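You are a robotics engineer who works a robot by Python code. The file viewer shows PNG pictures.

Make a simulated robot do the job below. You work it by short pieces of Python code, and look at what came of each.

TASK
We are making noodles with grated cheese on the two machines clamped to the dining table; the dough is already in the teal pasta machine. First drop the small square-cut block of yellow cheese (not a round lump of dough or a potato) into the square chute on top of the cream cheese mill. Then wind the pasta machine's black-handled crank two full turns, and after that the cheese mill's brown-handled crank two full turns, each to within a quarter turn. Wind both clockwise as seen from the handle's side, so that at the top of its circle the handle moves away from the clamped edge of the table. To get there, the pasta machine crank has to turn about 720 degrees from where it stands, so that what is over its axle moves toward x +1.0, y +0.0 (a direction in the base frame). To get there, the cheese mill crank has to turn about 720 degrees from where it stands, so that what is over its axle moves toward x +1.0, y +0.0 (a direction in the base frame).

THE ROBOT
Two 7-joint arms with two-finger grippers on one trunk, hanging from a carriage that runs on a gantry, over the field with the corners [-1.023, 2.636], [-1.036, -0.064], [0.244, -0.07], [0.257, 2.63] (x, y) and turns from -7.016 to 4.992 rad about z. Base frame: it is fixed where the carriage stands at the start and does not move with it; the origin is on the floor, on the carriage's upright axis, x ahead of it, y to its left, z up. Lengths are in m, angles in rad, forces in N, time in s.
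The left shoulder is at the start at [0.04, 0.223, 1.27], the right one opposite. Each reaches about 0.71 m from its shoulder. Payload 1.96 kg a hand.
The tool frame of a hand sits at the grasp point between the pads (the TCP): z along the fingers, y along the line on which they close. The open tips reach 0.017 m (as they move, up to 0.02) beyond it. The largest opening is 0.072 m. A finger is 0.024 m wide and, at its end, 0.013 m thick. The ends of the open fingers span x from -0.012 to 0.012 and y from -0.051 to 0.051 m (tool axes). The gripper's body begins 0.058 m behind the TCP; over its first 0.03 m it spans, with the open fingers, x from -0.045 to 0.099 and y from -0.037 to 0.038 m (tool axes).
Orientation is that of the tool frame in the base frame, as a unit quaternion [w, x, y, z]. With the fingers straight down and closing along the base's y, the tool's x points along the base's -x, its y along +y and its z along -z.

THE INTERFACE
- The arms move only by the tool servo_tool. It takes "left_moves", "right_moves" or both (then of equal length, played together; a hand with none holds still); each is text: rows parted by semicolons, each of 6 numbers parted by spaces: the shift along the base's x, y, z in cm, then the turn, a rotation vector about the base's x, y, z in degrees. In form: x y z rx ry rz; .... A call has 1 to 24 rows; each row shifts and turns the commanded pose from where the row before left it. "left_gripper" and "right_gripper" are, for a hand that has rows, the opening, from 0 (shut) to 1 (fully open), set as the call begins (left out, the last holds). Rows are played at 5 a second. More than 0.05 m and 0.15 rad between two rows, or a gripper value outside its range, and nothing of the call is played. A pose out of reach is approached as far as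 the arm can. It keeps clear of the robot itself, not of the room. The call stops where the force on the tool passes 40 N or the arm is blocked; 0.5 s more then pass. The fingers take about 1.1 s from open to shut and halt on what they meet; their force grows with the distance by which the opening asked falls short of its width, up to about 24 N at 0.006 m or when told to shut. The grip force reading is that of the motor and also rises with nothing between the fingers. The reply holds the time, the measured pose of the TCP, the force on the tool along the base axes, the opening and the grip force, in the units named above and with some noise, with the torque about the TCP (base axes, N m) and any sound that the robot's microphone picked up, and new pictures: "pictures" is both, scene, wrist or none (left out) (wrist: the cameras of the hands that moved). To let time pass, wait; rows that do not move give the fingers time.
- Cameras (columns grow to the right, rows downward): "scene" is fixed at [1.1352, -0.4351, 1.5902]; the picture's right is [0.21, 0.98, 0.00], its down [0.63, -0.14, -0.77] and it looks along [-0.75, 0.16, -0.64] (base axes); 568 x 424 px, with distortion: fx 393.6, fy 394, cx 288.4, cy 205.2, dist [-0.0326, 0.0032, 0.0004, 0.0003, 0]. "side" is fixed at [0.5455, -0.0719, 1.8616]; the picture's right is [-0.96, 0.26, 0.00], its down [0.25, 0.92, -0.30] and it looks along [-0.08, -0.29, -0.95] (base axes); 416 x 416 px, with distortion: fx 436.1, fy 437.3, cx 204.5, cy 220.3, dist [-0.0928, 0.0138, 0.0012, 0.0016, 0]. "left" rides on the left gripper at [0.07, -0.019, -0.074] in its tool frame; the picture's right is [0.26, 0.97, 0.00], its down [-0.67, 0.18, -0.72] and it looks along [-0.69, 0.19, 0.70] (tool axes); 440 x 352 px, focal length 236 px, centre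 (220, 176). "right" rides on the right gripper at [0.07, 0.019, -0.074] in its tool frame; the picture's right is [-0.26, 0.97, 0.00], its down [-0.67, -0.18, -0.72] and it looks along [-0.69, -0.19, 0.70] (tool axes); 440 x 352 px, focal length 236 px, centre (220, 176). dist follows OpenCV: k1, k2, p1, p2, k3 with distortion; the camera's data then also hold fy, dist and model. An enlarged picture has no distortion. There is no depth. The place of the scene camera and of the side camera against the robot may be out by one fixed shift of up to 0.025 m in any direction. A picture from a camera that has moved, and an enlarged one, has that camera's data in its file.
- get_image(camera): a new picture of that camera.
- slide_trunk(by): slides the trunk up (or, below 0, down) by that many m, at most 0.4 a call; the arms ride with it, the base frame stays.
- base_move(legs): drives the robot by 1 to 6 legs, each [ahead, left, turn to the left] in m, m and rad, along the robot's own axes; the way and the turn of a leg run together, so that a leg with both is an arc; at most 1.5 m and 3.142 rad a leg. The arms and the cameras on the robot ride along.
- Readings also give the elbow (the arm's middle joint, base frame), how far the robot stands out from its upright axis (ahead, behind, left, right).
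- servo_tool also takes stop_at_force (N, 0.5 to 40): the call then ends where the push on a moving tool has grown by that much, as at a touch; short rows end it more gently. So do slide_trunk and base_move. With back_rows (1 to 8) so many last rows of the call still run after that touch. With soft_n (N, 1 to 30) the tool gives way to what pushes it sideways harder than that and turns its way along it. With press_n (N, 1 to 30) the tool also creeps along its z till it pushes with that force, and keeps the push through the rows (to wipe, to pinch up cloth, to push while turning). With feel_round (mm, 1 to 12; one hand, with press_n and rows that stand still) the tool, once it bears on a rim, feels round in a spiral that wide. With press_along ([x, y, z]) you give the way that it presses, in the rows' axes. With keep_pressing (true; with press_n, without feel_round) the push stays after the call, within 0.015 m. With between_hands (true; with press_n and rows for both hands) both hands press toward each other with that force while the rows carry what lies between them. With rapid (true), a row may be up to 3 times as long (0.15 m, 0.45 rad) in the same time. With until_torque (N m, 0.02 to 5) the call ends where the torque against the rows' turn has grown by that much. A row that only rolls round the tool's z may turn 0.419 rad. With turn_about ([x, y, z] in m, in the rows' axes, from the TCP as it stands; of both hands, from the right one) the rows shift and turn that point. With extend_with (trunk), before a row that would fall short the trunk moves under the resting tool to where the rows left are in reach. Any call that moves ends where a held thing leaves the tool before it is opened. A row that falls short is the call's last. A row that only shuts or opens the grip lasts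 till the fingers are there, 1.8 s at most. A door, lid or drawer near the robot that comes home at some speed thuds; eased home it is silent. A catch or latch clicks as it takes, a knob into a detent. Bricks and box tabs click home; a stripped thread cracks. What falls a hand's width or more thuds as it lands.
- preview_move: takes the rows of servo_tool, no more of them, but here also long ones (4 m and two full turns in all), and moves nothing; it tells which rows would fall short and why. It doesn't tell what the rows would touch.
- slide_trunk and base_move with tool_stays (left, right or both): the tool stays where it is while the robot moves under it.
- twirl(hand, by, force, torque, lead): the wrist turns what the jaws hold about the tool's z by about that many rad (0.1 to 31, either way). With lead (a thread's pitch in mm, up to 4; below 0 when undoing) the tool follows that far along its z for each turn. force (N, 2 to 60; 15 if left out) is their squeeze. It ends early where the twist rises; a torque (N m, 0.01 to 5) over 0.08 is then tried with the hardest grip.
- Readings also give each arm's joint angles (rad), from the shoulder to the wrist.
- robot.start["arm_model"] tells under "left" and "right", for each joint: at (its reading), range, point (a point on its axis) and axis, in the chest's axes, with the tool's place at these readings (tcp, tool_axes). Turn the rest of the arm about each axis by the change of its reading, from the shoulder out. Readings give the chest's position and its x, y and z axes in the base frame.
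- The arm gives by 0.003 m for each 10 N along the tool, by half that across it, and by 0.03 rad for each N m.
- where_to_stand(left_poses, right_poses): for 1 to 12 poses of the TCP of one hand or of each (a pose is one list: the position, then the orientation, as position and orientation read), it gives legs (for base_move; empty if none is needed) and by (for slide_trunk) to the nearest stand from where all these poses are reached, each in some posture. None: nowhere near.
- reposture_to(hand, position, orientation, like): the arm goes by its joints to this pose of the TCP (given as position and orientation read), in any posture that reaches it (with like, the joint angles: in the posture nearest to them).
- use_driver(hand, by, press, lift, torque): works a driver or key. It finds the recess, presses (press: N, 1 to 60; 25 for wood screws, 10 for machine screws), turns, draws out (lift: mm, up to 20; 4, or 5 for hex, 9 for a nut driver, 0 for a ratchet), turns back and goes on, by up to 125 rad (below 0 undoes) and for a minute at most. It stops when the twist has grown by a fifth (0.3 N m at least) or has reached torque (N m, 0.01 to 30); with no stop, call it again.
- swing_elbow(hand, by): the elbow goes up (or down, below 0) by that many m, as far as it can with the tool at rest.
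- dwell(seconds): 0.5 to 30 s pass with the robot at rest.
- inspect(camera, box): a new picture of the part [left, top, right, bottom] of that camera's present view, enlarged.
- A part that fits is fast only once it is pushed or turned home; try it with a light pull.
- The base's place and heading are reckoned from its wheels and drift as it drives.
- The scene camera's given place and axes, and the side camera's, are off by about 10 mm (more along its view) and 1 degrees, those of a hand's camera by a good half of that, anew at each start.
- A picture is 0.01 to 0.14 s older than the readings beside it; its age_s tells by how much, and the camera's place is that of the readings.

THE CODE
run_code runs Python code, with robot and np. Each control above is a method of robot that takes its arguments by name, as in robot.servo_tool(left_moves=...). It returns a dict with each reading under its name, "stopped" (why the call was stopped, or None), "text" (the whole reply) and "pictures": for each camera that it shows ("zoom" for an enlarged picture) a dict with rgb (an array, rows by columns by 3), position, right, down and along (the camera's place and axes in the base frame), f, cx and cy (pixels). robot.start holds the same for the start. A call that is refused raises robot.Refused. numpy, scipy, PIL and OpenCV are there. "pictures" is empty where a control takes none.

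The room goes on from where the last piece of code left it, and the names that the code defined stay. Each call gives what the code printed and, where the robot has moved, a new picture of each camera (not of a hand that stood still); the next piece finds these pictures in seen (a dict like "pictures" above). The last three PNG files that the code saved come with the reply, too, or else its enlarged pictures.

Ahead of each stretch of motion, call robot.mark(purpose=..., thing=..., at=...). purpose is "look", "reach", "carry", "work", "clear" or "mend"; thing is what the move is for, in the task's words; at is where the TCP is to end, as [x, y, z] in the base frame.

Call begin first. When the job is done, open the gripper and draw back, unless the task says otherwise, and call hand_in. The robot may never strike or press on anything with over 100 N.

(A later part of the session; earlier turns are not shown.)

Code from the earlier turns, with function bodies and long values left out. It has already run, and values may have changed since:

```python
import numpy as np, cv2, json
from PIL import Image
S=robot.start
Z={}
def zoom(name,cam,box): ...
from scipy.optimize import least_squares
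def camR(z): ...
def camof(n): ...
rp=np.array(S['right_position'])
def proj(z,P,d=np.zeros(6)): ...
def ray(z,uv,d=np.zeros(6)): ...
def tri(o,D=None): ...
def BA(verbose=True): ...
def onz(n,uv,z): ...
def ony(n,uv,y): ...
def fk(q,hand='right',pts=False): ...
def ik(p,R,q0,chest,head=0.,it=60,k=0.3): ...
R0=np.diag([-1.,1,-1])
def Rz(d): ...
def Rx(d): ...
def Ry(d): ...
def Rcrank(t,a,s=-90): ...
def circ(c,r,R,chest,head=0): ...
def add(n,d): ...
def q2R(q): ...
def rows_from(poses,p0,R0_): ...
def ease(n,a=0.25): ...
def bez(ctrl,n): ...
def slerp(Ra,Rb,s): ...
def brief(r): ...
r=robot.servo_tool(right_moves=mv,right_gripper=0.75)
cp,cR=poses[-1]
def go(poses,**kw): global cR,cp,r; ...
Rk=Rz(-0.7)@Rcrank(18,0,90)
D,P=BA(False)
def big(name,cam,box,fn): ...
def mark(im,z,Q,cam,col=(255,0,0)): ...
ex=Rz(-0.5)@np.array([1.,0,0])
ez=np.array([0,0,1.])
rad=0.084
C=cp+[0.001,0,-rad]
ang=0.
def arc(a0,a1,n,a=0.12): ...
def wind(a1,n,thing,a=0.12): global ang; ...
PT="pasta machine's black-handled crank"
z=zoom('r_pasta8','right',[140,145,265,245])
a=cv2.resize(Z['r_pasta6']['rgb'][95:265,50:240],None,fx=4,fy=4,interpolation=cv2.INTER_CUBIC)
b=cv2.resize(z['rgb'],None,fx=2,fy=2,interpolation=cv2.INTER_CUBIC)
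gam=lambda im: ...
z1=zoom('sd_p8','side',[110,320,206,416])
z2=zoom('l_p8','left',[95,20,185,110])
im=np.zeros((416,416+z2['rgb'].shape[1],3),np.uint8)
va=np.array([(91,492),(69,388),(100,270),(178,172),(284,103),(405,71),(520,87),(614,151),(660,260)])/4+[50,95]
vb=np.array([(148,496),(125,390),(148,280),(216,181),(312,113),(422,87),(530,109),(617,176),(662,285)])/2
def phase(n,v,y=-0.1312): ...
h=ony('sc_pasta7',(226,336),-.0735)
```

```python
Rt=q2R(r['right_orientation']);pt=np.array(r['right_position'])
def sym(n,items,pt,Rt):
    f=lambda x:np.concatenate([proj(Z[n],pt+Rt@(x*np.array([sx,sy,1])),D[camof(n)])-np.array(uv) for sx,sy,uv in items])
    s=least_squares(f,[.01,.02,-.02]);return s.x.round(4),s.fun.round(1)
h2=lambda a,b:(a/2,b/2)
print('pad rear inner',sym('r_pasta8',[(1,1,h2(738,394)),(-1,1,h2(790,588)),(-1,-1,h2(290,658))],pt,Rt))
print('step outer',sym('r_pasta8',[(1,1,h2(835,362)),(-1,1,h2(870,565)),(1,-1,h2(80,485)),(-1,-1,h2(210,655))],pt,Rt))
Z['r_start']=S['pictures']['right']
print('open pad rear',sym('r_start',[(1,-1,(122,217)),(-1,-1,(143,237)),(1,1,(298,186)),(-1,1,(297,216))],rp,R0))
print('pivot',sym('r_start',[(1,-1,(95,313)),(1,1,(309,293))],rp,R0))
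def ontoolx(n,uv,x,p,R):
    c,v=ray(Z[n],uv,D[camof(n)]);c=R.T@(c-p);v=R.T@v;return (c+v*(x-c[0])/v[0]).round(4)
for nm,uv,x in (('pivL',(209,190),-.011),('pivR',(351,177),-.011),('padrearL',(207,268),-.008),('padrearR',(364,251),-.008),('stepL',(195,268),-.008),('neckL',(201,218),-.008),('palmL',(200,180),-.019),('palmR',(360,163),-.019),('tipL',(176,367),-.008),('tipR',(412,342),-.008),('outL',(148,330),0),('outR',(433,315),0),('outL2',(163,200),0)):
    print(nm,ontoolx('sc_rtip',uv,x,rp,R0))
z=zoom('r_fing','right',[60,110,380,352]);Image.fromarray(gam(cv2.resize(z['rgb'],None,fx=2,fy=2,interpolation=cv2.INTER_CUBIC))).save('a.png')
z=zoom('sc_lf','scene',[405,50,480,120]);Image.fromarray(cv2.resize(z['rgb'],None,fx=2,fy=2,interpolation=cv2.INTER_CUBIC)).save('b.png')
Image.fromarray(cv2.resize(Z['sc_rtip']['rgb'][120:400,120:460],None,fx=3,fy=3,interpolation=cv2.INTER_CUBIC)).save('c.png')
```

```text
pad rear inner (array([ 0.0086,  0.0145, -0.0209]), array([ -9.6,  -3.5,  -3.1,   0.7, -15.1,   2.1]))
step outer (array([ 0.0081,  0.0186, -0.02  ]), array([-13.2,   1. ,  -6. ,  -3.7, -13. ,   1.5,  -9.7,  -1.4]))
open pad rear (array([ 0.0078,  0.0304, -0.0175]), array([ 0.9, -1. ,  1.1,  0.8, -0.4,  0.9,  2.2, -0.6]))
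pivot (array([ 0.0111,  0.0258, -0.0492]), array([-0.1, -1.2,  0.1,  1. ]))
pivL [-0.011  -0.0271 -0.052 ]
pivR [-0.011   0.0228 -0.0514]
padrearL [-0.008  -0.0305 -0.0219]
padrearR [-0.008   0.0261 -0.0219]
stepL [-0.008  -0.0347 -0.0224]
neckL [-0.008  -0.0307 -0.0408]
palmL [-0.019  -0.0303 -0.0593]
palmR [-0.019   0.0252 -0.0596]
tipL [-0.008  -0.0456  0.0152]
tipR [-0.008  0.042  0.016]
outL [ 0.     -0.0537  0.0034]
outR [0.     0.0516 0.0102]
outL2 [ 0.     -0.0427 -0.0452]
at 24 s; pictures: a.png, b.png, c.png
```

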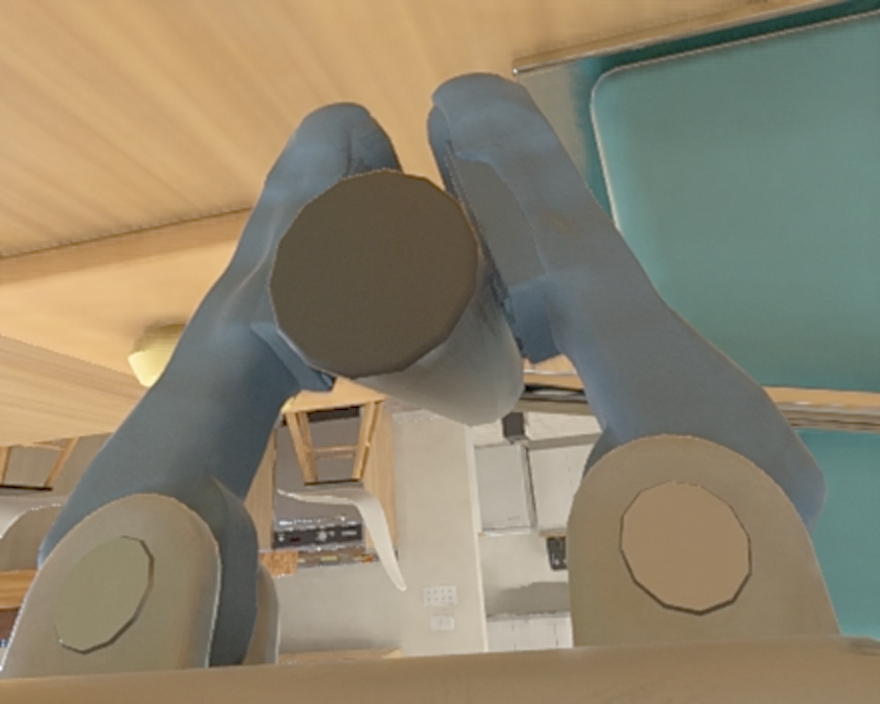

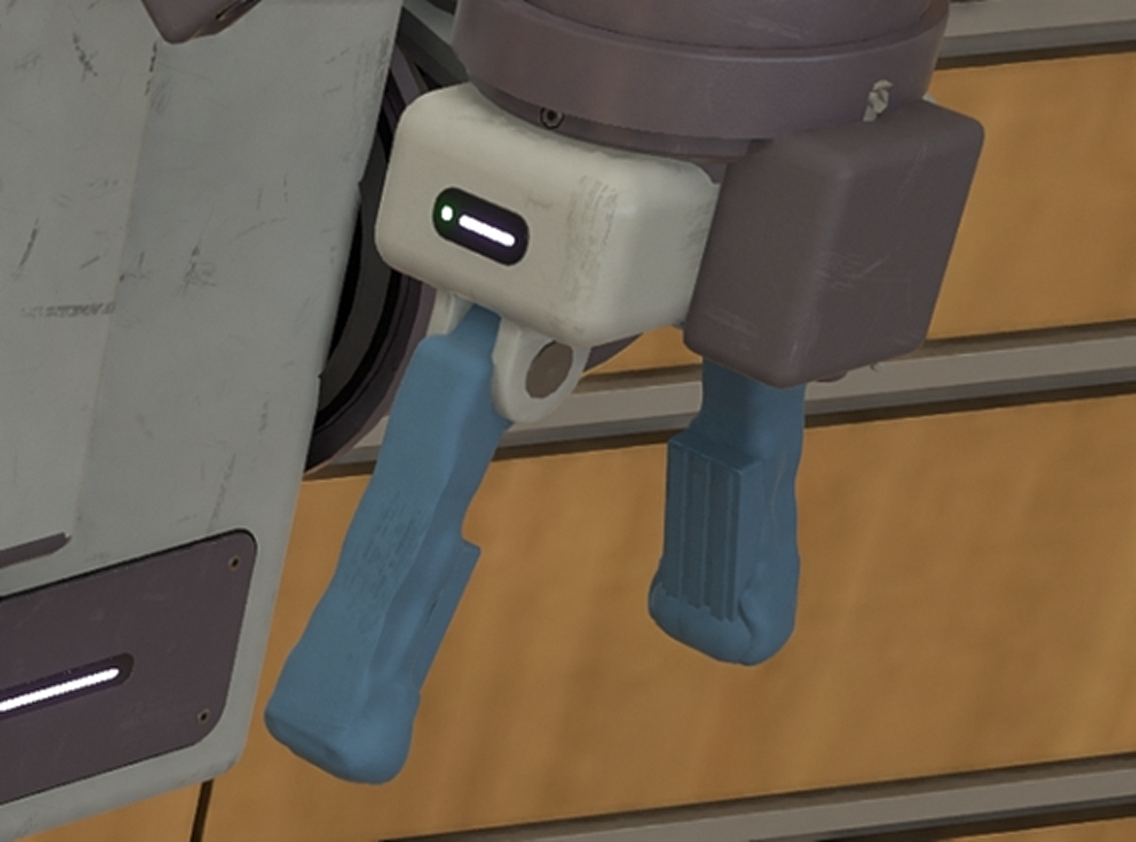

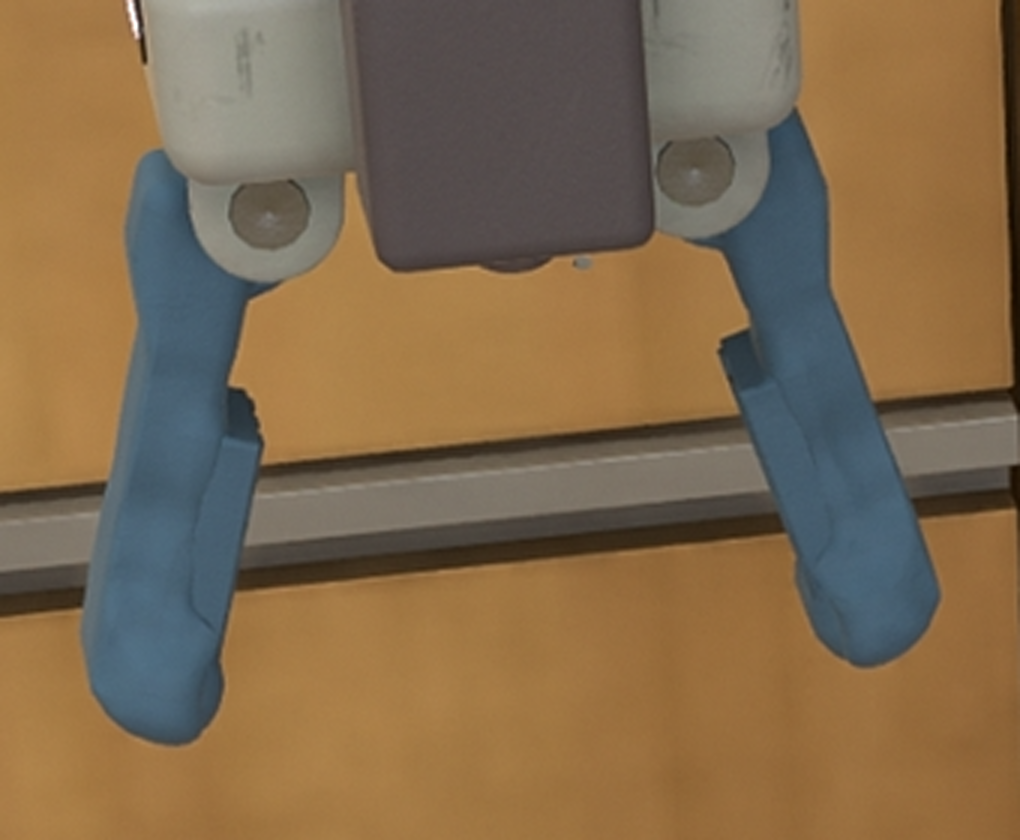

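```python
Z['r_now']=robot.get_image(camera='right')['pictures']['right']
def rect(n,zz,xs,ys):
    X,Y=np.meshgrid(xs,ys);u=proj(Z[n],np.stack([X,Y,np.full_like(X,zz)],-1),D[camof(n)]).astype(np.float32)
    im=cv2.remap(Z[n]['rgb'],u[...,0],u[...,1],cv2.INTER_LINEAR).astype(np.float32)
    m=(im[...,0]>120)&(im[...,0]>1.7*im[...,2]);m=cv2.erode(m.astype(np.uint8),np.ones((17,17),np.uint8))>0
    g=np.log(im.sum(2)+1);g=cv2.GaussianBlur(g,(0,0),1.0)-cv2.GaussianBlur(g,(0,0),4)
    return g,m
xs=np.arange(.48,.73,.001);ys=np.arange(-.22,-.03,.001)
for a,b in (('r_now','sd_pasta'),('r_now','r_pasta5'),('r_now','sc_pasta'),('sd_pasta','sc_pasta'),('l_pasta2','sc_pasta')):
    out=[]
    for zz in np.arange(.750,.772,.001):
        ga,ma=rect(a,zz,xs,ys);gb,mb=rect(b,zz,xs,ys);m=ma&mb
        out.append((np.corrcoef(ga[m],gb[m])[0,1],zz,m.sum()))
    print(a,b,np.round(max(out),3))
YAW=-0.5
def cpose(K,th,a,d,l=0.):
    t=np.radians(th);al=np.radians(a)
    H=K['C']+K['R']*(np.sin(t)*ex+np.cos(t)*ez)
    u=np.sin(al)*ex-np.cos(al)*ez;v=np.cos(al)*ex+np.sin(al)*ez
    return H-d*u-l*v,Rz(YAW)@Rcrank(18,a,90)
KP={'C':np.array([.588,-.103,.8718]),'R':.0848}
chest=np.array([.1824,-.0462,1.202]);q=np.array(r['right_joint angles'])
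for th,a,d in ((101,20,0),(101,45,.006),(130,30,.003),(160,10,0),(180,0,-.001),(230,0,-.011),(270,0,-.02),(310,0,-.022),(360,0,-.03),(405,10,-.04),(450,25,-.04),(480,35,-.04)):
    p,R=cpose(KP,th,a,d);q,e=ik(p,R,q,chest,.2985,k=0.05);print(th,a,p.round(3),q.round(2),round(e,4))
```

```text
r_now sd_pasta [7.750e-01 7.620e-01 4.085e+03]
r_now r_pasta5 [8.140e-01 7.600e-01 1.131e+03]
r_now sc_pasta [8.380e-01 7.600e-01 5.506e+03]
sd_pasta sc_pasta [9.2500e-01 7.6200e-01 1.2515e+04]
l_pasta2 sc_pasta [9.290e-01 7.610e-01 6.414e+03]
101 20 [ 0.671 -0.104  0.856] [ 1.93  0.19  0.1   1.72 -0.11  0.17 -1.49] 0.0
101 45 [ 0.667 -0.104  0.86 ] [ 1.84  0.17  0.13  1.88 -0.11  0.84 -1.65] 0.0
130 30 [ 0.651 -0.104  0.82 ] [ 1.78  0.23  0.18  1.77 -0.07  0.53 -1.61] 0.0
160 10 [ 0.617 -0.103  0.792] [ 1.73  0.26  0.22  1.66 -0.05  0.12 -1.54] 0.0
180 0 [ 0.588 -0.103  0.786] [ 1.71  0.29  0.25  1.65 -0.03 -0.04 -1.51] 0.0
230 0 [ 0.523 -0.102  0.806] [ 1.79  0.31  0.27  1.96  0.01  0.19 -1.5 ] 0.0
270 0 [ 0.503 -0.102  0.852] [ 1.96  0.34  0.29  2.17  0.09  0.23 -1.46] 0.0
310 0 [ 0.523 -0.102  0.904] [ 2.17  0.4   0.31  2.22  0.17  0.08 -1.42] 0.0
360 0 [ 0.588 -0.103  0.927] [ 2.21  0.43  0.31  2.01  0.19 -0.18 -1.47] 0.0
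405 10 [ 0.655 -0.104  0.892] [ 2.03  0.39  0.31  1.77  0.15 -0.08 -1.57] 0.0
450 25 [ 0.69  -0.104  0.836] [ 1.8   0.35  0.3   1.62  0.04  0.25 -1.68] 0.0
480 35 [ 0.684 -0.104  0.797] [ 1.63  0.31  0.29  1.57 -0.06  0.53 -1.76] 0.0
at 24 s; pictures: none, as the robot has not moved
```

```python
th0=101.
p0,_=cpose(KP,th0,0,-.0158);p0[1]=-.1085
poses=[(cp+(p0-cp)*.7,cR),(p0,cR)]
for s in ease(10):
    p,R=cpose(KP,th0,55*s,-.0158+.0228*s);p[1]+=(1-s)*(-.1085+.1037);poses.append((p,R))
pv=robot.preview_move(right_moves=rows_from(poses,cp,cR))['text'];print(pv,poses[-1][0])
if 'every row is in reach' in pv:
    robot.mark(purpose='mend',thing=PT,at=[float(v) for v in poses[-1][0]])
    go(poses,right_gripper=0.55)
def handle(K,name,yend):
    z=zoom(name,'right',[110,60,330,352]);return z
zoom('r_p9','right',[120,60,320,220])
H=KP['C']+KP['R']*(np.sin(np.radians(th0))*ex+np.cos(np.radians(th0))*ez);H[1]=-.1319
print(proj(Z['r_p9'],H,D['right']))
zoom('sc_p9','scene',[350,215,500,327])
```

```text
every row is in reach [ 0.66550497 -0.10367638  0.85963443]
{'stopped': None, 'time': 26.7, 'right_position': [0.6639, -0.1031, 0.8579], 'right_orientation': [-0.419, 0.669, -0.571, 0.226], 'right_wrist_force': [0.1, 0.2, 0.5], 'right_moment': [-0.02, -0.01, 0.0], 'right_gripper_width': 0.04, 'right_grasp_force': 0.1, 'right_joint angles': [1.773, 0.084, 0.079, 1.89, -0.138, 1.094, -1.637], 'right_elbow': [0.5406, -0.1876, 1.228], 'chest position': [0.1813, -0.0454, 1.2011]}
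[121.821168   119.47401904]
at 27 s; pictures: scene, right, left, side, 076_zoom.png, 077_zoom.png
```

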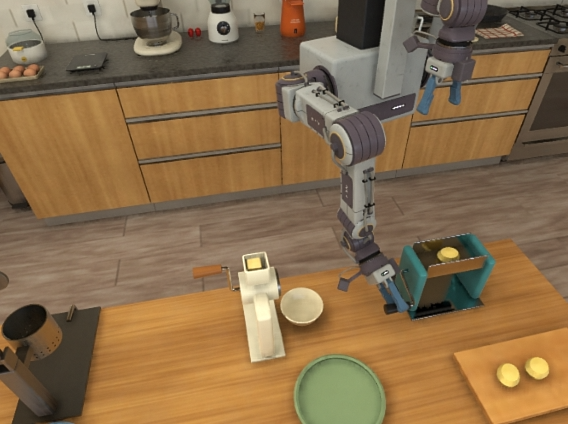

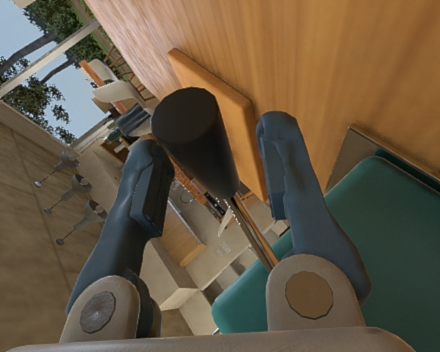

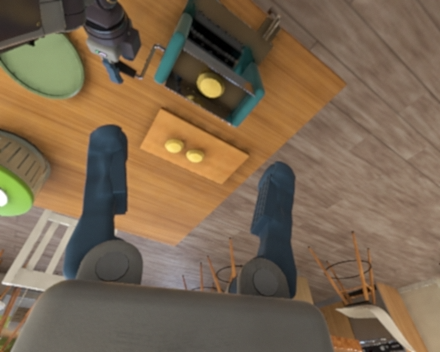

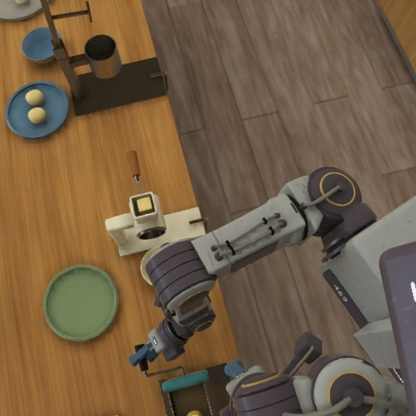

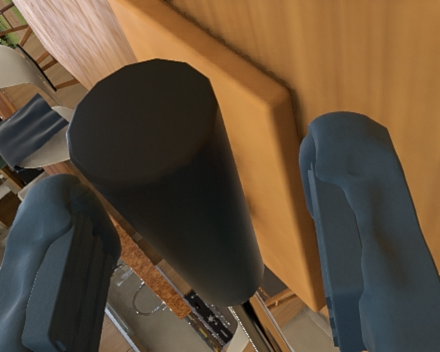

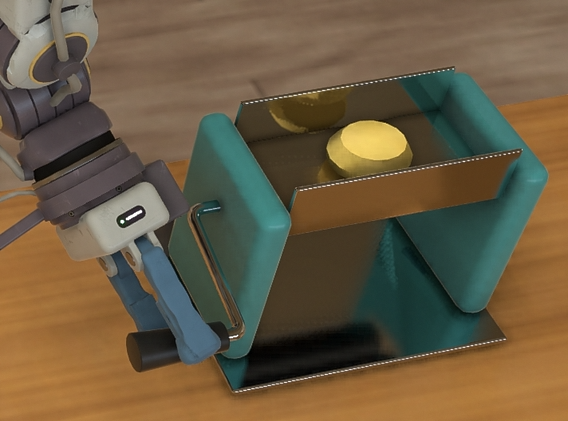

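```python
def report(K,a):
    F=np.array(r['right_wrist_force']);print('track err mm',((np.array(r['right_position'])-cp)*1000).round(1),[l for l in r['text'].split('\n') if 'sound' in l or 'hear' in l])
def seat(n,uv,K,a,yend):
    H=ony(n,uv,yend);al=np.radians(a);u=np.sin(al)*ex-np.cos(al)*ez;v=np.cos(al)*ex+np.sin(al)*ez
    H=H+.003*v;e=H-np.array(r['right_position']);c=H-K['C']
    print('H',H.round(4),'d',(e@u).round(4),'l',(e@v).round(4),'theta',(np.degrees(np.arctan2(c@ex,c@ez))%360).round(1),'R',np.hypot(c@ex,c@ez).round(4))
seat('r_p9',(145,124),KP,55,-.1319)
poses=[]
for s in ease(10,.2):
    th=101+69*s;a=55-52*s;d=.007-.0002*((th-101)-(55-a));poses.append(cpose(KP,th+1.5*min(1,3*s),a,d))
robot.mark(purpose='work',thing=PT,at=[float(v) for v in poses[-1][0]])
go([(cp,cR)],right_gripper=0.0);print(r.get('right_mean force'))
if r['right_gripper_width']>0.012 and not r['stopped']:
    go(poses);report(KP,3)
zoom('r_p10','right',[120,60,320,220])
zoom('sc_p10','scene',[335,235,455,325])
```

```text
H [ 0.6692 -0.1319  0.8562] d 0.0055 l 0.0018 theta 100.8 R 0.083
{'stopped': None, 'time': 27.6, 'right_position': [0.664, -0.1024, 0.8595], 'right_orientation': [-0.421, 0.668, -0.569, 0.228], 'right_wrist_force': [0.8, 1.5, 3.4], 'right_moment': [0.02, -0.1, 0.0], 'right_gripper_width': 0.0202, 'right_grasp_force': 24.1, 'right_joint angles': [1.773, 0.086, 0.086, 1.887, -0.133, 1.096, -1.637], 'right_elbow': [0.5406, -0.1876, 1.228], 'chest position': [0.1817, -0.0454, 1.2011]}
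[0.43, 0.36, 1.21]
{'stopped': None, 'time': 30.2, 'right_position': [0.6042, -0.1012, 0.7931], 'right_orientation': [0.132, -0.696, 0.7, 0.09], 'right_wrist_force': [6.4, 0.8, 4.1], 'right_moment': [0.07, 0.05, -0.16], 'right_gripper_width': 0.0188, 'right_grasp_force': 23.6, 'right_joint angles': [1.761, 0.192, 0.129, 1.663, -0.14, 0.003, -1.433], 'right_elbow': [0.543, -0.2157, 1.2233], 'chest position': [0.1842, -0.0465, 1.2007]}
track err mm [3.9 1.9 1.6] []
at 30 s; pictures: scene, right, side, 081_zoom.png, 082_zoom.png
```

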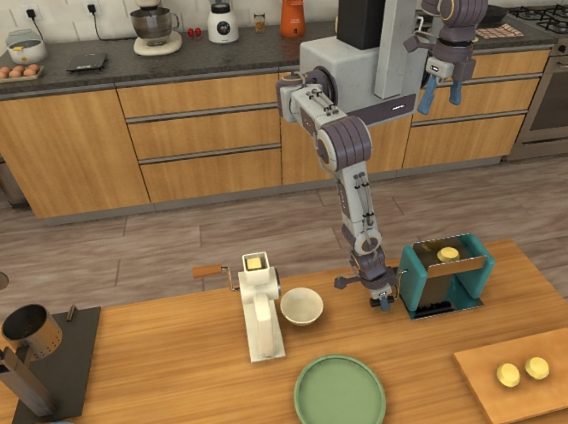

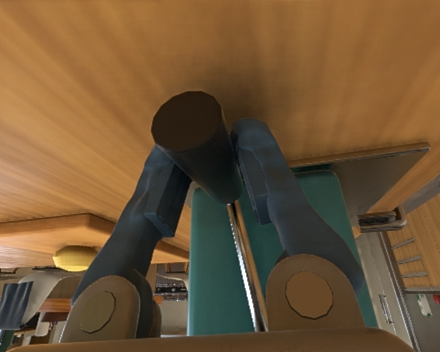

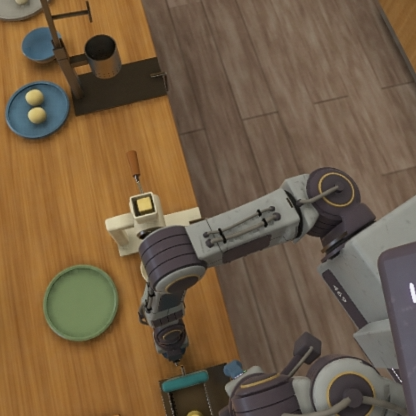

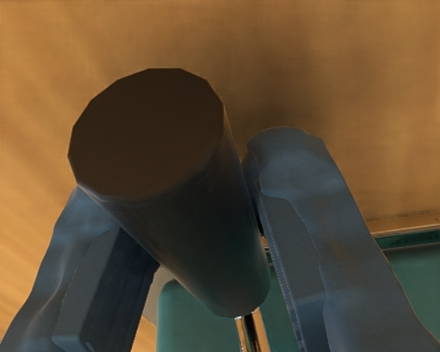

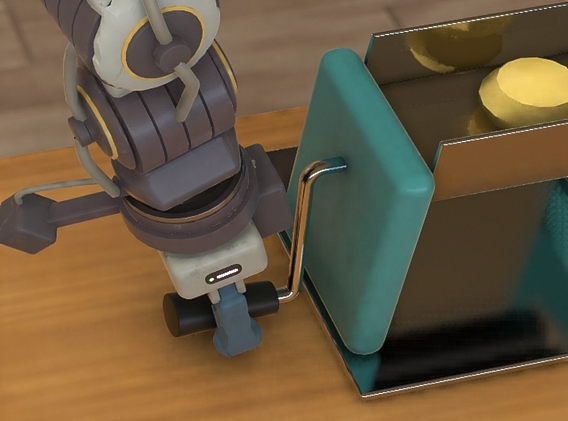

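```python
seat('r_p10',(147,133),KP,3,-.1314)
poses=[]
for s in ease(15,.15):
    th=170+140*s;a=3*(1-s);d=max(-.022,.0036-.0002*((th-170)-(3-a)));poses.append(cpose(KP,th+1.5,a,d,0.001*min(1,3*s)))
robot.mark(purpose='work',thing=PT,at=[float(v) for v in poses[-1][0]])
go(poses);report(KP,0)
zoom('r_p11','right',[120,130,320,290])
zoom('sd_p11','side',[140,316,240,416])
```

```text
H [ 0.6036 -0.1314  0.7886] d 0.0045 l -0.0006 theta 169.2 R 0.0847
{'stopped': None, 'time': 33.7, 'right_position': [0.5202, -0.1017, 0.9059], 'right_orientation': [0.106, -0.696, 0.701, 0.113], 'right_wrist_force': [1.2, 2.8, -13.8], 'right_moment': [-0.03, 0.36, 0.0], 'right_gripper_width': 0.0031, 'right_grasp_force': 22.2, 'right_joint angles': [2.229, 0.188, 0.136, 2.231, -0.08, 0.059, -1.34], 'right_elbow': [0.5076, -0.2279, 1.3376], 'chest position': [0.1807, -0.0449, 1.2009]}
track err mm [-3.3  0.7 -0.1] []
at 34 s; pictures: scene, right, side, 085_zoom.png, 086_zoom.png
```

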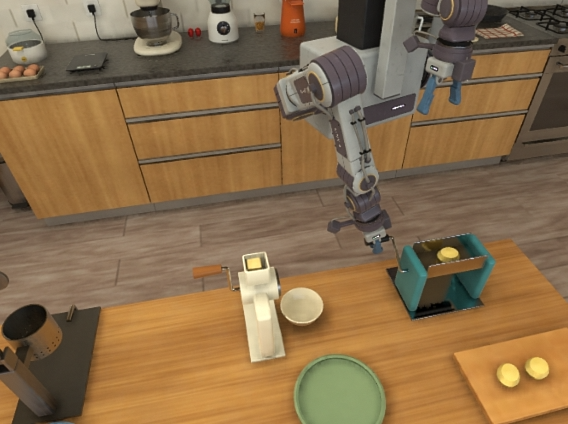

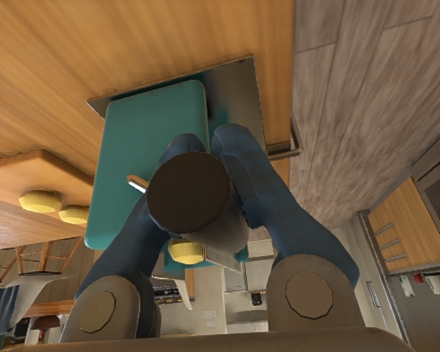

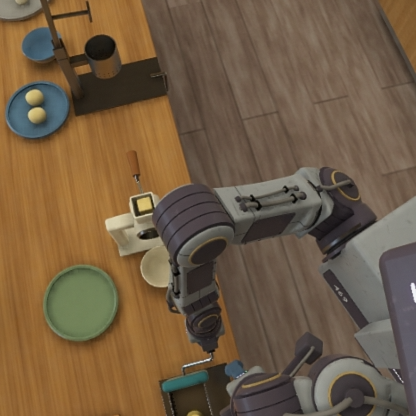

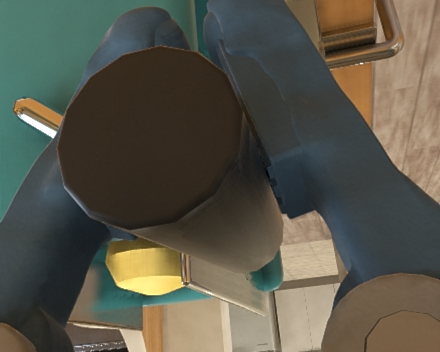

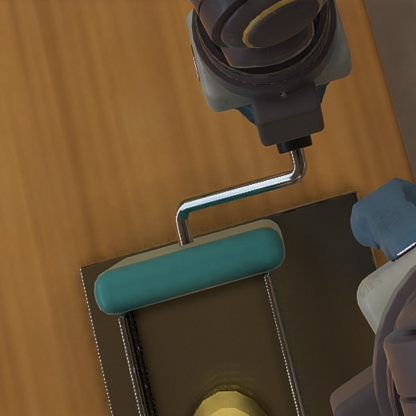

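```python
seat('r_p11',(150,137),KP,0,-.1306)
poses=[]
for s in ease(14,.15):
    th=310+130*s
    d=np.interp(th,[310,335,360,390,420,440],[-.022,-.025,-.027,-.031,-.036,-.040]);l=np.interp(th,[310,335,360,400,425,440],[.001,-.002,-.004,-.006,-.005,-.003])
    poses.append(cpose(KP,th+1.5,0,d,l))
robot.mark(purpose='work',thing=PT,at=[float(v) for v in poses[-1][0]])
go(poses);report(KP,0)
zoom('r_p12','right',[100,176,320,352])
zoom('sd_p12','side',[110,320,206,416])
zoom('sc_p12','scene',[350,215,500,327])
```

```text
H [ 0.5217 -0.1306  0.9242] d -0.0183 l 0.0017 theta 308.4 R 0.0843
time: 36.0
left_position: [0.4893, 0.0, 1.2587]
left_orientation: [0.001, -0.148, 0.989, -0.001]
left_wrist_force: [0.8, 0.6, 0.6]
left_moment: [-0.01, 0.03, -0.01]
left_gripper_width: 0.0722
left_grasp_force: 0.0
left_joint angles: [2.866, -0.241, 0.946, 1.316, 0.707, -1.438, 0.262]
left_elbow: [0.2587, 0.123, 1.4341]
right_position: [0.6142, -0.104, 0.9232]
right_orientation: [0.111, -0.697, 0.7, 0.108]
right_wrist_force: [-3.1, -0.8, 0.2]
right_moment: [0.0, -0.1, 0.03]
right_gripper_width: 0.0
right_grasp_force: 23.6
right_joint angles: [2.215, 0.218, 0.098, 1.887, -0.101, -0.264, -1.363]
right_elbow: [0.513, -0.2348, 1.3326]
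right joints allow a turn about the tool's z of: [4.712, -1.92]
trunk travel left (down, up): [-0.523, 0.317]
robot x, y, heading: [0.179, -0.0476, 0.296]
stands out: [0.433, 0.094, 0.284, 0.332]
chest position: [0.1812, -0.0455, 1.1999]
chest axes: [[0.9557, 0.2942, -0.0004], [-0.2942, 0.9557, 0.0002], [0.0004, 0.0, 1.0]]
stopped in row 8 (right hand): the held thing left the tool; the commanded pose is now the measured one
{'stopped': 'stopped in row 8 (right hand): the held thing left the tool; the commanded pose is now the measured one', 'time': 36.0, 'right_position': [0.6142, -0.104, 0.9232], 'right_orientation': [0.111, -0.697, 0.7, 0.108], 'right_wrist_force': [-3.1, -0.8, 0.2], 'right_moment': [0.0, -0.1, 0.03], 'right_gripper_width': 0.0, 'right_grasp_force': 23.6, 'right_joint angles': [2.215, 0.218, 0.098, 1.887, -0.101, -0.264, -1.363], 'right_elbow': [0.513, -0.2348, 1.3326], 'chest position': [0.1812, -0.0455, 1.1999]}
track err mm [0. 0. 0.] []
at 36 s; pictures: scene, right, side, 089_zoom.png, 090_zoom.png, 091_zoom.png
```

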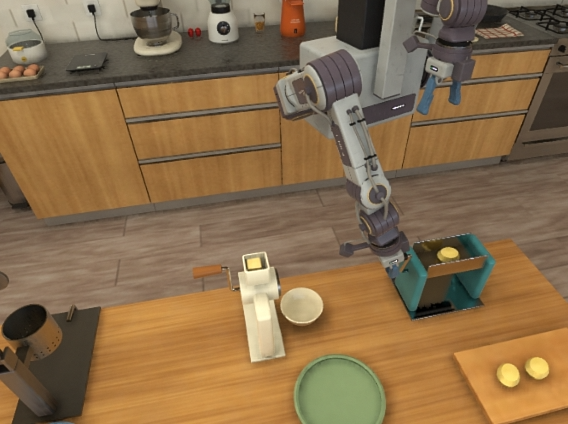

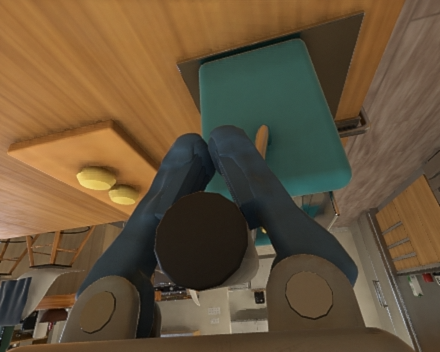

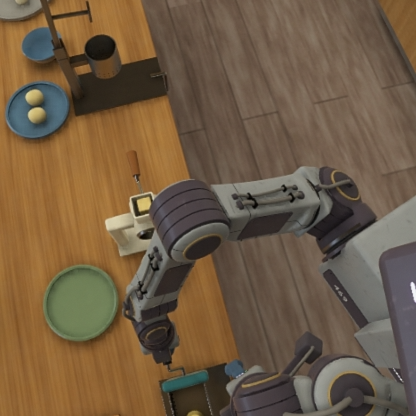

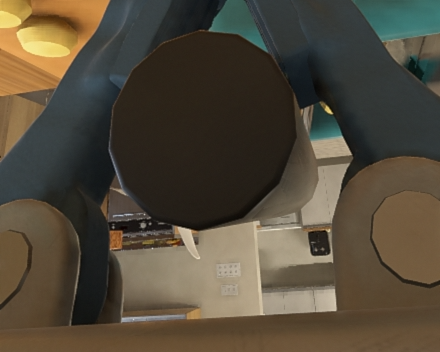

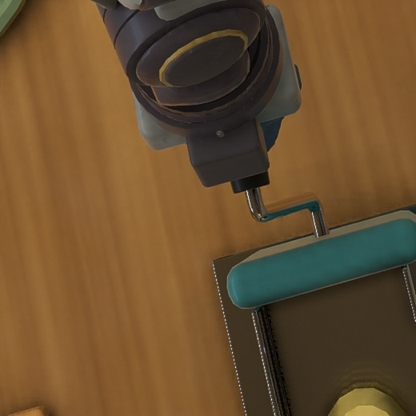

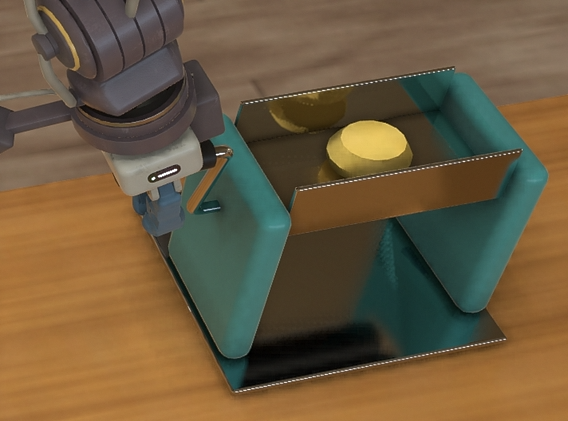

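```python
seat('r_p12',(203,129),KP,0,-.1314)
poses=[]
for s in ease(8,.2):
    th=377+68*s
    d=np.interp(th,[377,390,420,440],[-.0295,-.031,-.036,-.040]);l=np.interp(th,[377,400,425,445],[0,-.004,-.004,-.002])
    poses.append(cpose(KP,th+1.5,0,d,l))
robot.mark(purpose='work',thing=PT,at=[float(v) for v in poses[-1][0]])
go(poses);report(KP,0)
zoom('r_p13','right',[100,176,320,352])
zoom('sd_p13','side',[110,320,206,416])
zoom('sc_p13','scene',[350,215,500,327])
```

```text
H [ 0.6118 -0.1314  0.9538] d -0.0306 l -0.0022 theta 16.3 R 0.0855
{'stopped': None, 'time': 38.1, 'right_position': [0.6766, -0.1026, 0.8412], 'right_orientation': [0.11, -0.697, 0.7, 0.11], 'right_wrist_force': [0.0, -1.1, 7.2], 'right_moment': [-0.12, 0.14, -0.01], 'right_gripper_width': 0.0, 'right_grasp_force': 23.2, 'right_joint angles': [1.82, 0.213, 0.113, 1.388, -0.161, -0.387, -1.384], 'right_elbow': [0.5424, -0.2229, 1.2354], 'chest position': [0.1828, -0.0459, 1.1999]}
track err mm [2.  1.2 4.2] []
at 38 s; pictures: scene, right, side, 094_zoom.png, 095_zoom.png, 096_zoom.png
```

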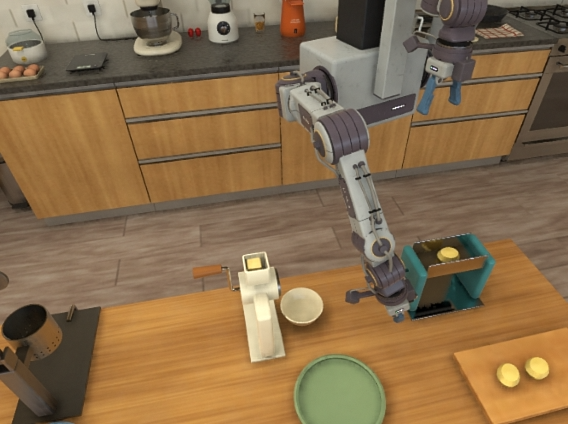

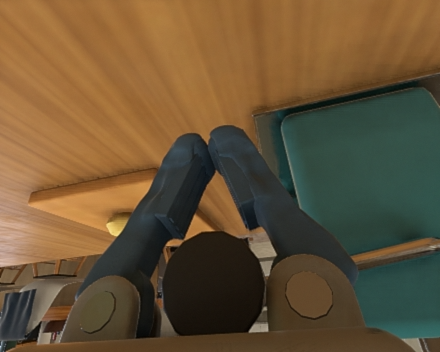

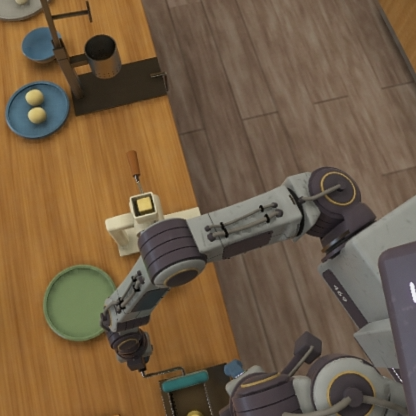

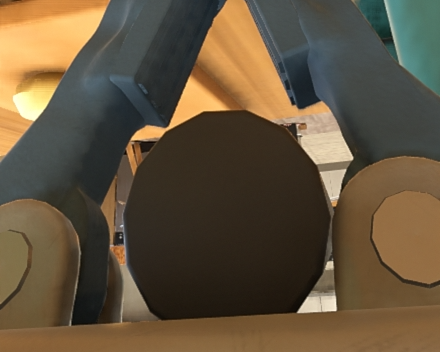

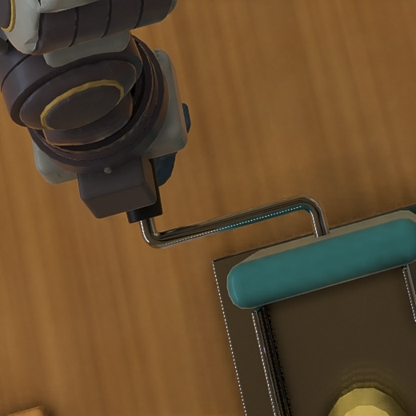

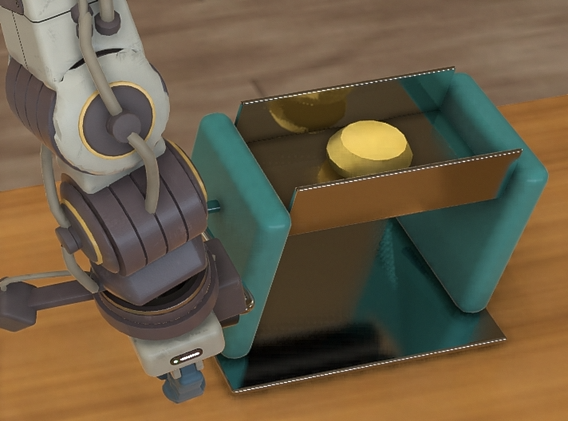

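```python
seat('r_p13',(228,228),KP,0,-.1319)
H=ony('sc_p13',(243,307),-.0690);print(H,np.degrees(np.arctan2(H[0]-.588,H[2]-.8718)))
poses=[]
for s in ease(4,.3):
    th=445+30*s;poses.append(cpose(KP,th+1.5+s,15*s,-.040,-.002+.004*s))
robot.mark(purpose='work',thing=PT,at=[float(v) for v in poses[-1][0]])
go(poses);report(KP,15)
if not r['stopped']:
    u=np.sin(np.radians(15))*ex-np.cos(np.radians(15))*ez
    ths=np.arange(460,490,.2);e=[abs((cpose(KP,t,0,0)[0]-np.array(r['right_position']))@u+.0405) for t in ths];th1=ths[np.argmin(e)];print(th1)
    off=cp-cpose(KP,th1,15,-.0405)[0]
    poses=[]
    for s in ease(7,.3):
        p,R=cpose(KP,th1,15+28*s,-.0405+.0475*s);poses.append((p+off*max(0,1-2*s),R))
    poses=[(cp,cR)]+poses
    robot.mark(purpose='work',thing=PT,at=[float(v) for v in poses[-1][0]])
    go(poses,right_gripper=0.55);report(KP,43)
    zoom('r_p14','right',[120,60,320,220])
    zoom('sc_p14','scene',[350,215,500,327])
```

```text
H [ 0.6728 -0.1319  0.8838] d -0.0426 l -0.0035 theta 81.9 R 0.0859
[ 0.67313024 -0.069       0.8852472 ] 81.023707096798
{'stopped': None, 'time': 39.4, 'right_position': [0.6754, -0.103, 0.7963], 'right_orientation': [-0.2, 0.704, -0.682, -0.019], 'right_wrist_force': [1.4, -1.4, 7.7], 'right_moment': [-0.1, 0.18, 0.06], 'right_gripper_width': 0.0, 'right_grasp_force': 22.7, 'right_joint angles': [1.719, 0.168, 0.094, 1.473, -0.159, 0.049, -1.459], 'right_elbow': [0.5438, -0.2105, 1.2101], 'chest position': [0.1829, -0.046, 1.1998]}
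track err mm [3.8 0.7 2.8] []
475.3999999999991
{'stopped': None, 'time': 43.0, 'right_position': [0.6602, -0.1017, 0.8416], 'right_orientation': [-0.358, 0.689, -0.611, 0.155], 'right_wrist_force': [-1.1, -0.1, 0.2], 'right_moment': [-0.02, -0.02, -0.01], 'right_gripper_width': 0.0402, 'right_grasp_force': 0.2, 'right_joint angles': [1.806, 0.096, 0.08, 1.848, -0.115, 0.817, -1.559], 'right_elbow': [0.5387, -0.1921, 1.2342], 'chest position': [0.1823, -0.0457, 1.1998]}
track err mm [0.4 1.9 1.1] []
at 43 s; pictures: scene, right, side, 100_zoom.png, 101_zoom.png
```

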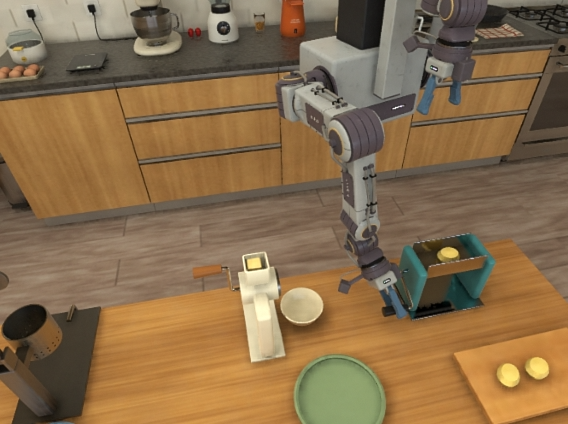

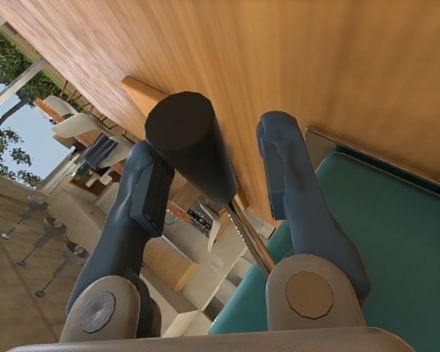

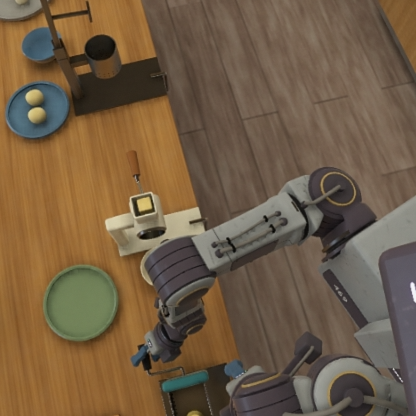

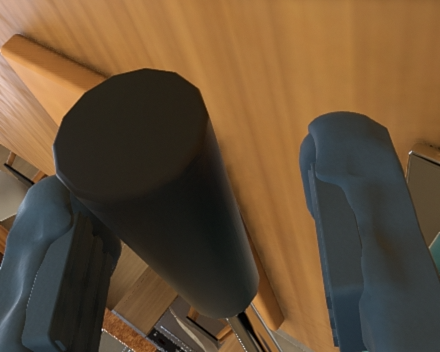

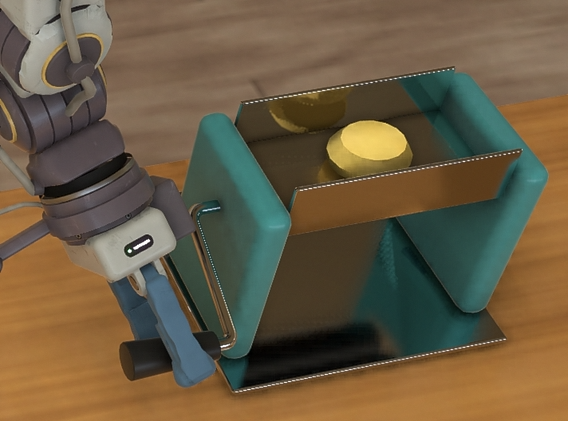

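```python
seat('r_p14',(133,135),KP,43,-.1319)
poses=[]
for s in ease(24,.12):
    th=475+245*s;a=np.interp(th,[475,530,560],[43,3,0])
    d=max(-.0205,np.interp(th,[475,490],[.007,.006])-.00019*((th-475)-(43-a)));l=np.interp(th,[530,570,670,720],[0,.001,.001,-.002])
    poses.append(cpose(KP,th+np.interp(th,[475,495],[0,1.5]),a,d,l))
print(min(p[2] for p,_ in poses))
robot.mark(purpose='work',thing=PT,at=[float(v) for v in poses[-1][0]])
go([(cp,cR)],right_gripper=0.0);print(r.get('right_mean force'))
if r['right_gripper_width']>0.017 and not r['stopped']:
    go(poses);report(KP,0)
zoom('r_p15','right',[120,130,320,290])
zoom('sd_p15','side',[145,316,245,416])
zoom('sc_p15','scene',[365,210,505,330])
```

```text
H [ 0.6658 -0.1319  0.8383] d 0.0064 l 0.0021 theta 113.2 R 0.085
0.7885272239269856
{'stopped': None, 'time': 44.0, 'right_position': [0.6626, -0.1018, 0.8421], 'right_orientation': [-0.359, 0.688, -0.611, 0.156], 'right_wrist_force': [3.0, -0.2, 3.7], 'right_moment': [0.01, -0.05, 0.02], 'right_gripper_width': 0.0184, 'right_grasp_force': 23.4, 'right_joint angles': [1.808, 0.096, 0.08, 1.847, -0.115, 0.82, -1.559], 'right_elbow': [0.5387, -0.1921, 1.2342], 'chest position': [0.183, -0.0457, 1.1999]}
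[1.06, 0.08, 1.42]
{'stopped': None, 'time': 49.3, 'right_position': [0.5871, -0.1013, 0.9354], 'right_orientation': [0.103, -0.697, 0.7, 0.113], 'right_wrist_force': [-8.7, 2.6, -17.8], 'right_moment': [-0.12, 0.03, 0.05], 'right_gripper_width': 0.0002, 'right_grasp_force': 19.2, 'right_joint angles': [2.293, 0.197, 0.089, 2.005, -0.108, -0.232, -1.333], 'right_elbow': [0.501, -0.2325, 1.3496], 'chest position': [0.18, -0.0454, 1.1986]}
track err mm [-5.1  1.7 -0.7] []
at 49 s; pictures: scene, right, side, 105_zoom.png, 106_zoom.png, 107_zoom.png
```

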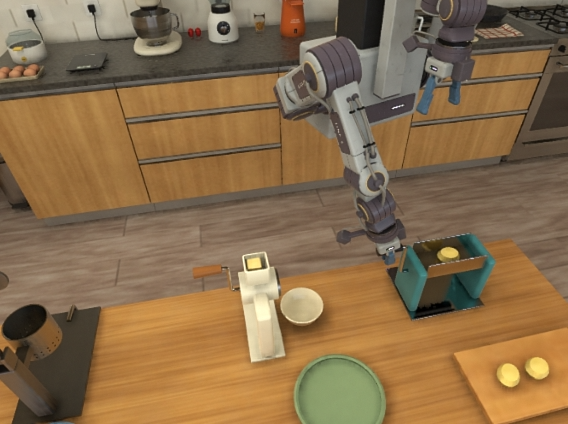

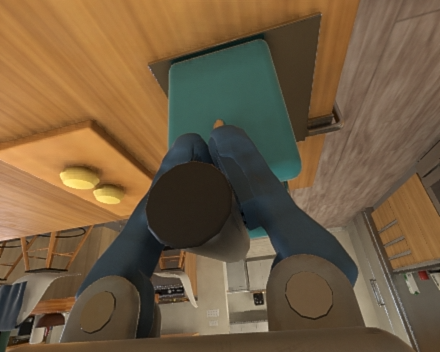

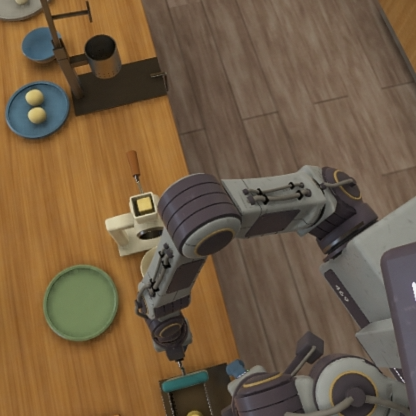

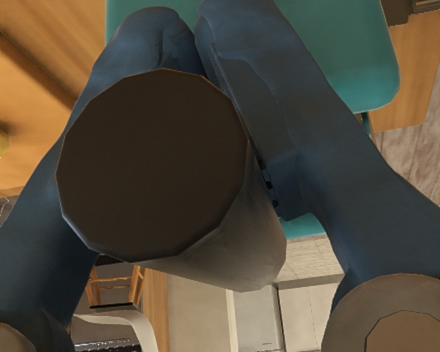

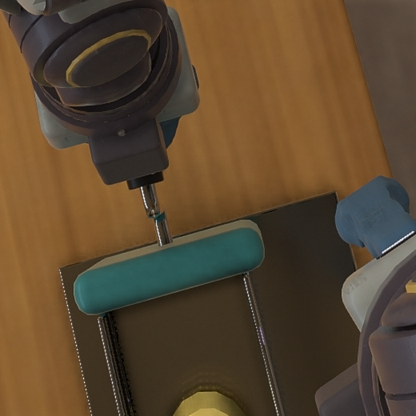

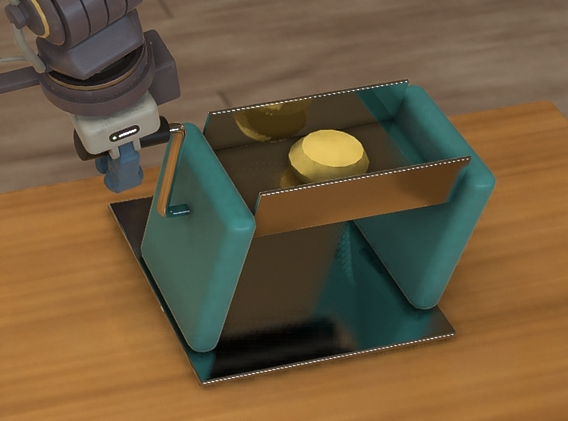

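```python
KM={'C':np.array([.5785,-.506,.9035]),'R':.075}
MT="cheese mill's brown-handled crank"
p1=cp+[-.0035,0,-.002]
pre,Rm=cpose(KM,0,0,.045)
pts,s=bez([p1,p1+[0,0,.19],[.583,-.30,1.08],pre+[0,0,.075],pre],17)
poses=[(cp+(p1-cp)*.7,cR),(p1,cR),(p1,cR)]+[(p,slerp(cR,Rm,si)) for p,si in zip(pts,s)]
print(pts.round(3))
pv=robot.preview_move(right_moves=rows_from(poses,cp,cR))['text'];print(pv)
if 'every row is in reach' in pv:
    robot.mark(purpose='reach',thing=MT,at=[float(v) for v in cpose(KM,0,0,-.029)[0]])
    go(poses,right_gripper=0.65);report(KM,0)
    zoom('r_m1','right',[110,10,350,202])
    print({p:np.round(proj(Z['r_m1'],P[p],D['right'])).tolist() for p in ['mh_free','mh_in','m_axbend']})
    zoom('sc_p16','scene',[365,210,505,330])
```

```text
[[ 0.589 -0.103  0.939]
 [ 0.589 -0.104  0.953]
 [ 0.589 -0.107  0.976]
 [ 0.588 -0.119  1.007]
 [ 0.588 -0.143  1.038]
 [ 0.587 -0.177  1.059]
 [ 0.586 -0.215  1.072]
 [ 0.585 -0.254  1.079]
 [ 0.584 -0.294  1.083]
 [ 0.583 -0.334  1.083]
 [ 0.582 -0.374  1.081]
 [ 0.581 -0.414  1.077]
 [ 0.58  -0.453  1.069]
 [ 0.579 -0.483  1.057]
 [ 0.579 -0.501  1.041]
 [ 0.579 -0.506  1.028]
 [ 0.578 -0.506  1.023]]
every row is in reach
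{'stopped': None, 'time': 53.8, 'right_position': [0.5795, -0.5056, 1.0243], 'right_orientation': [0.109, -0.698, 0.699, 0.111], 'right_wrist_force': [-1.5, -0.1, 0.5], 'right_moment': [0.0, 0.02, 0.0], 'right_gripper_width': 0.0468, 'right_grasp_force': 0.1, 'right_joint angles': [2.662, 0.747, -1.058, 1.456, -0.578, -1.009, -2.016], 'right_elbow': [0.4324, -0.4074, 1.3502], 'chest position': [0.1824, -0.0463, 1.1983]}
track err mm [1.  0.4 0.8] []
{'mh_free': [136.0, 54.0], 'mh_in': [200.0, 221.0], 'm_axbend': [197.0, 102.0]}
at 54 s; pictures: scene, right, side, 111_zoom.png, 112_zoom.png
```

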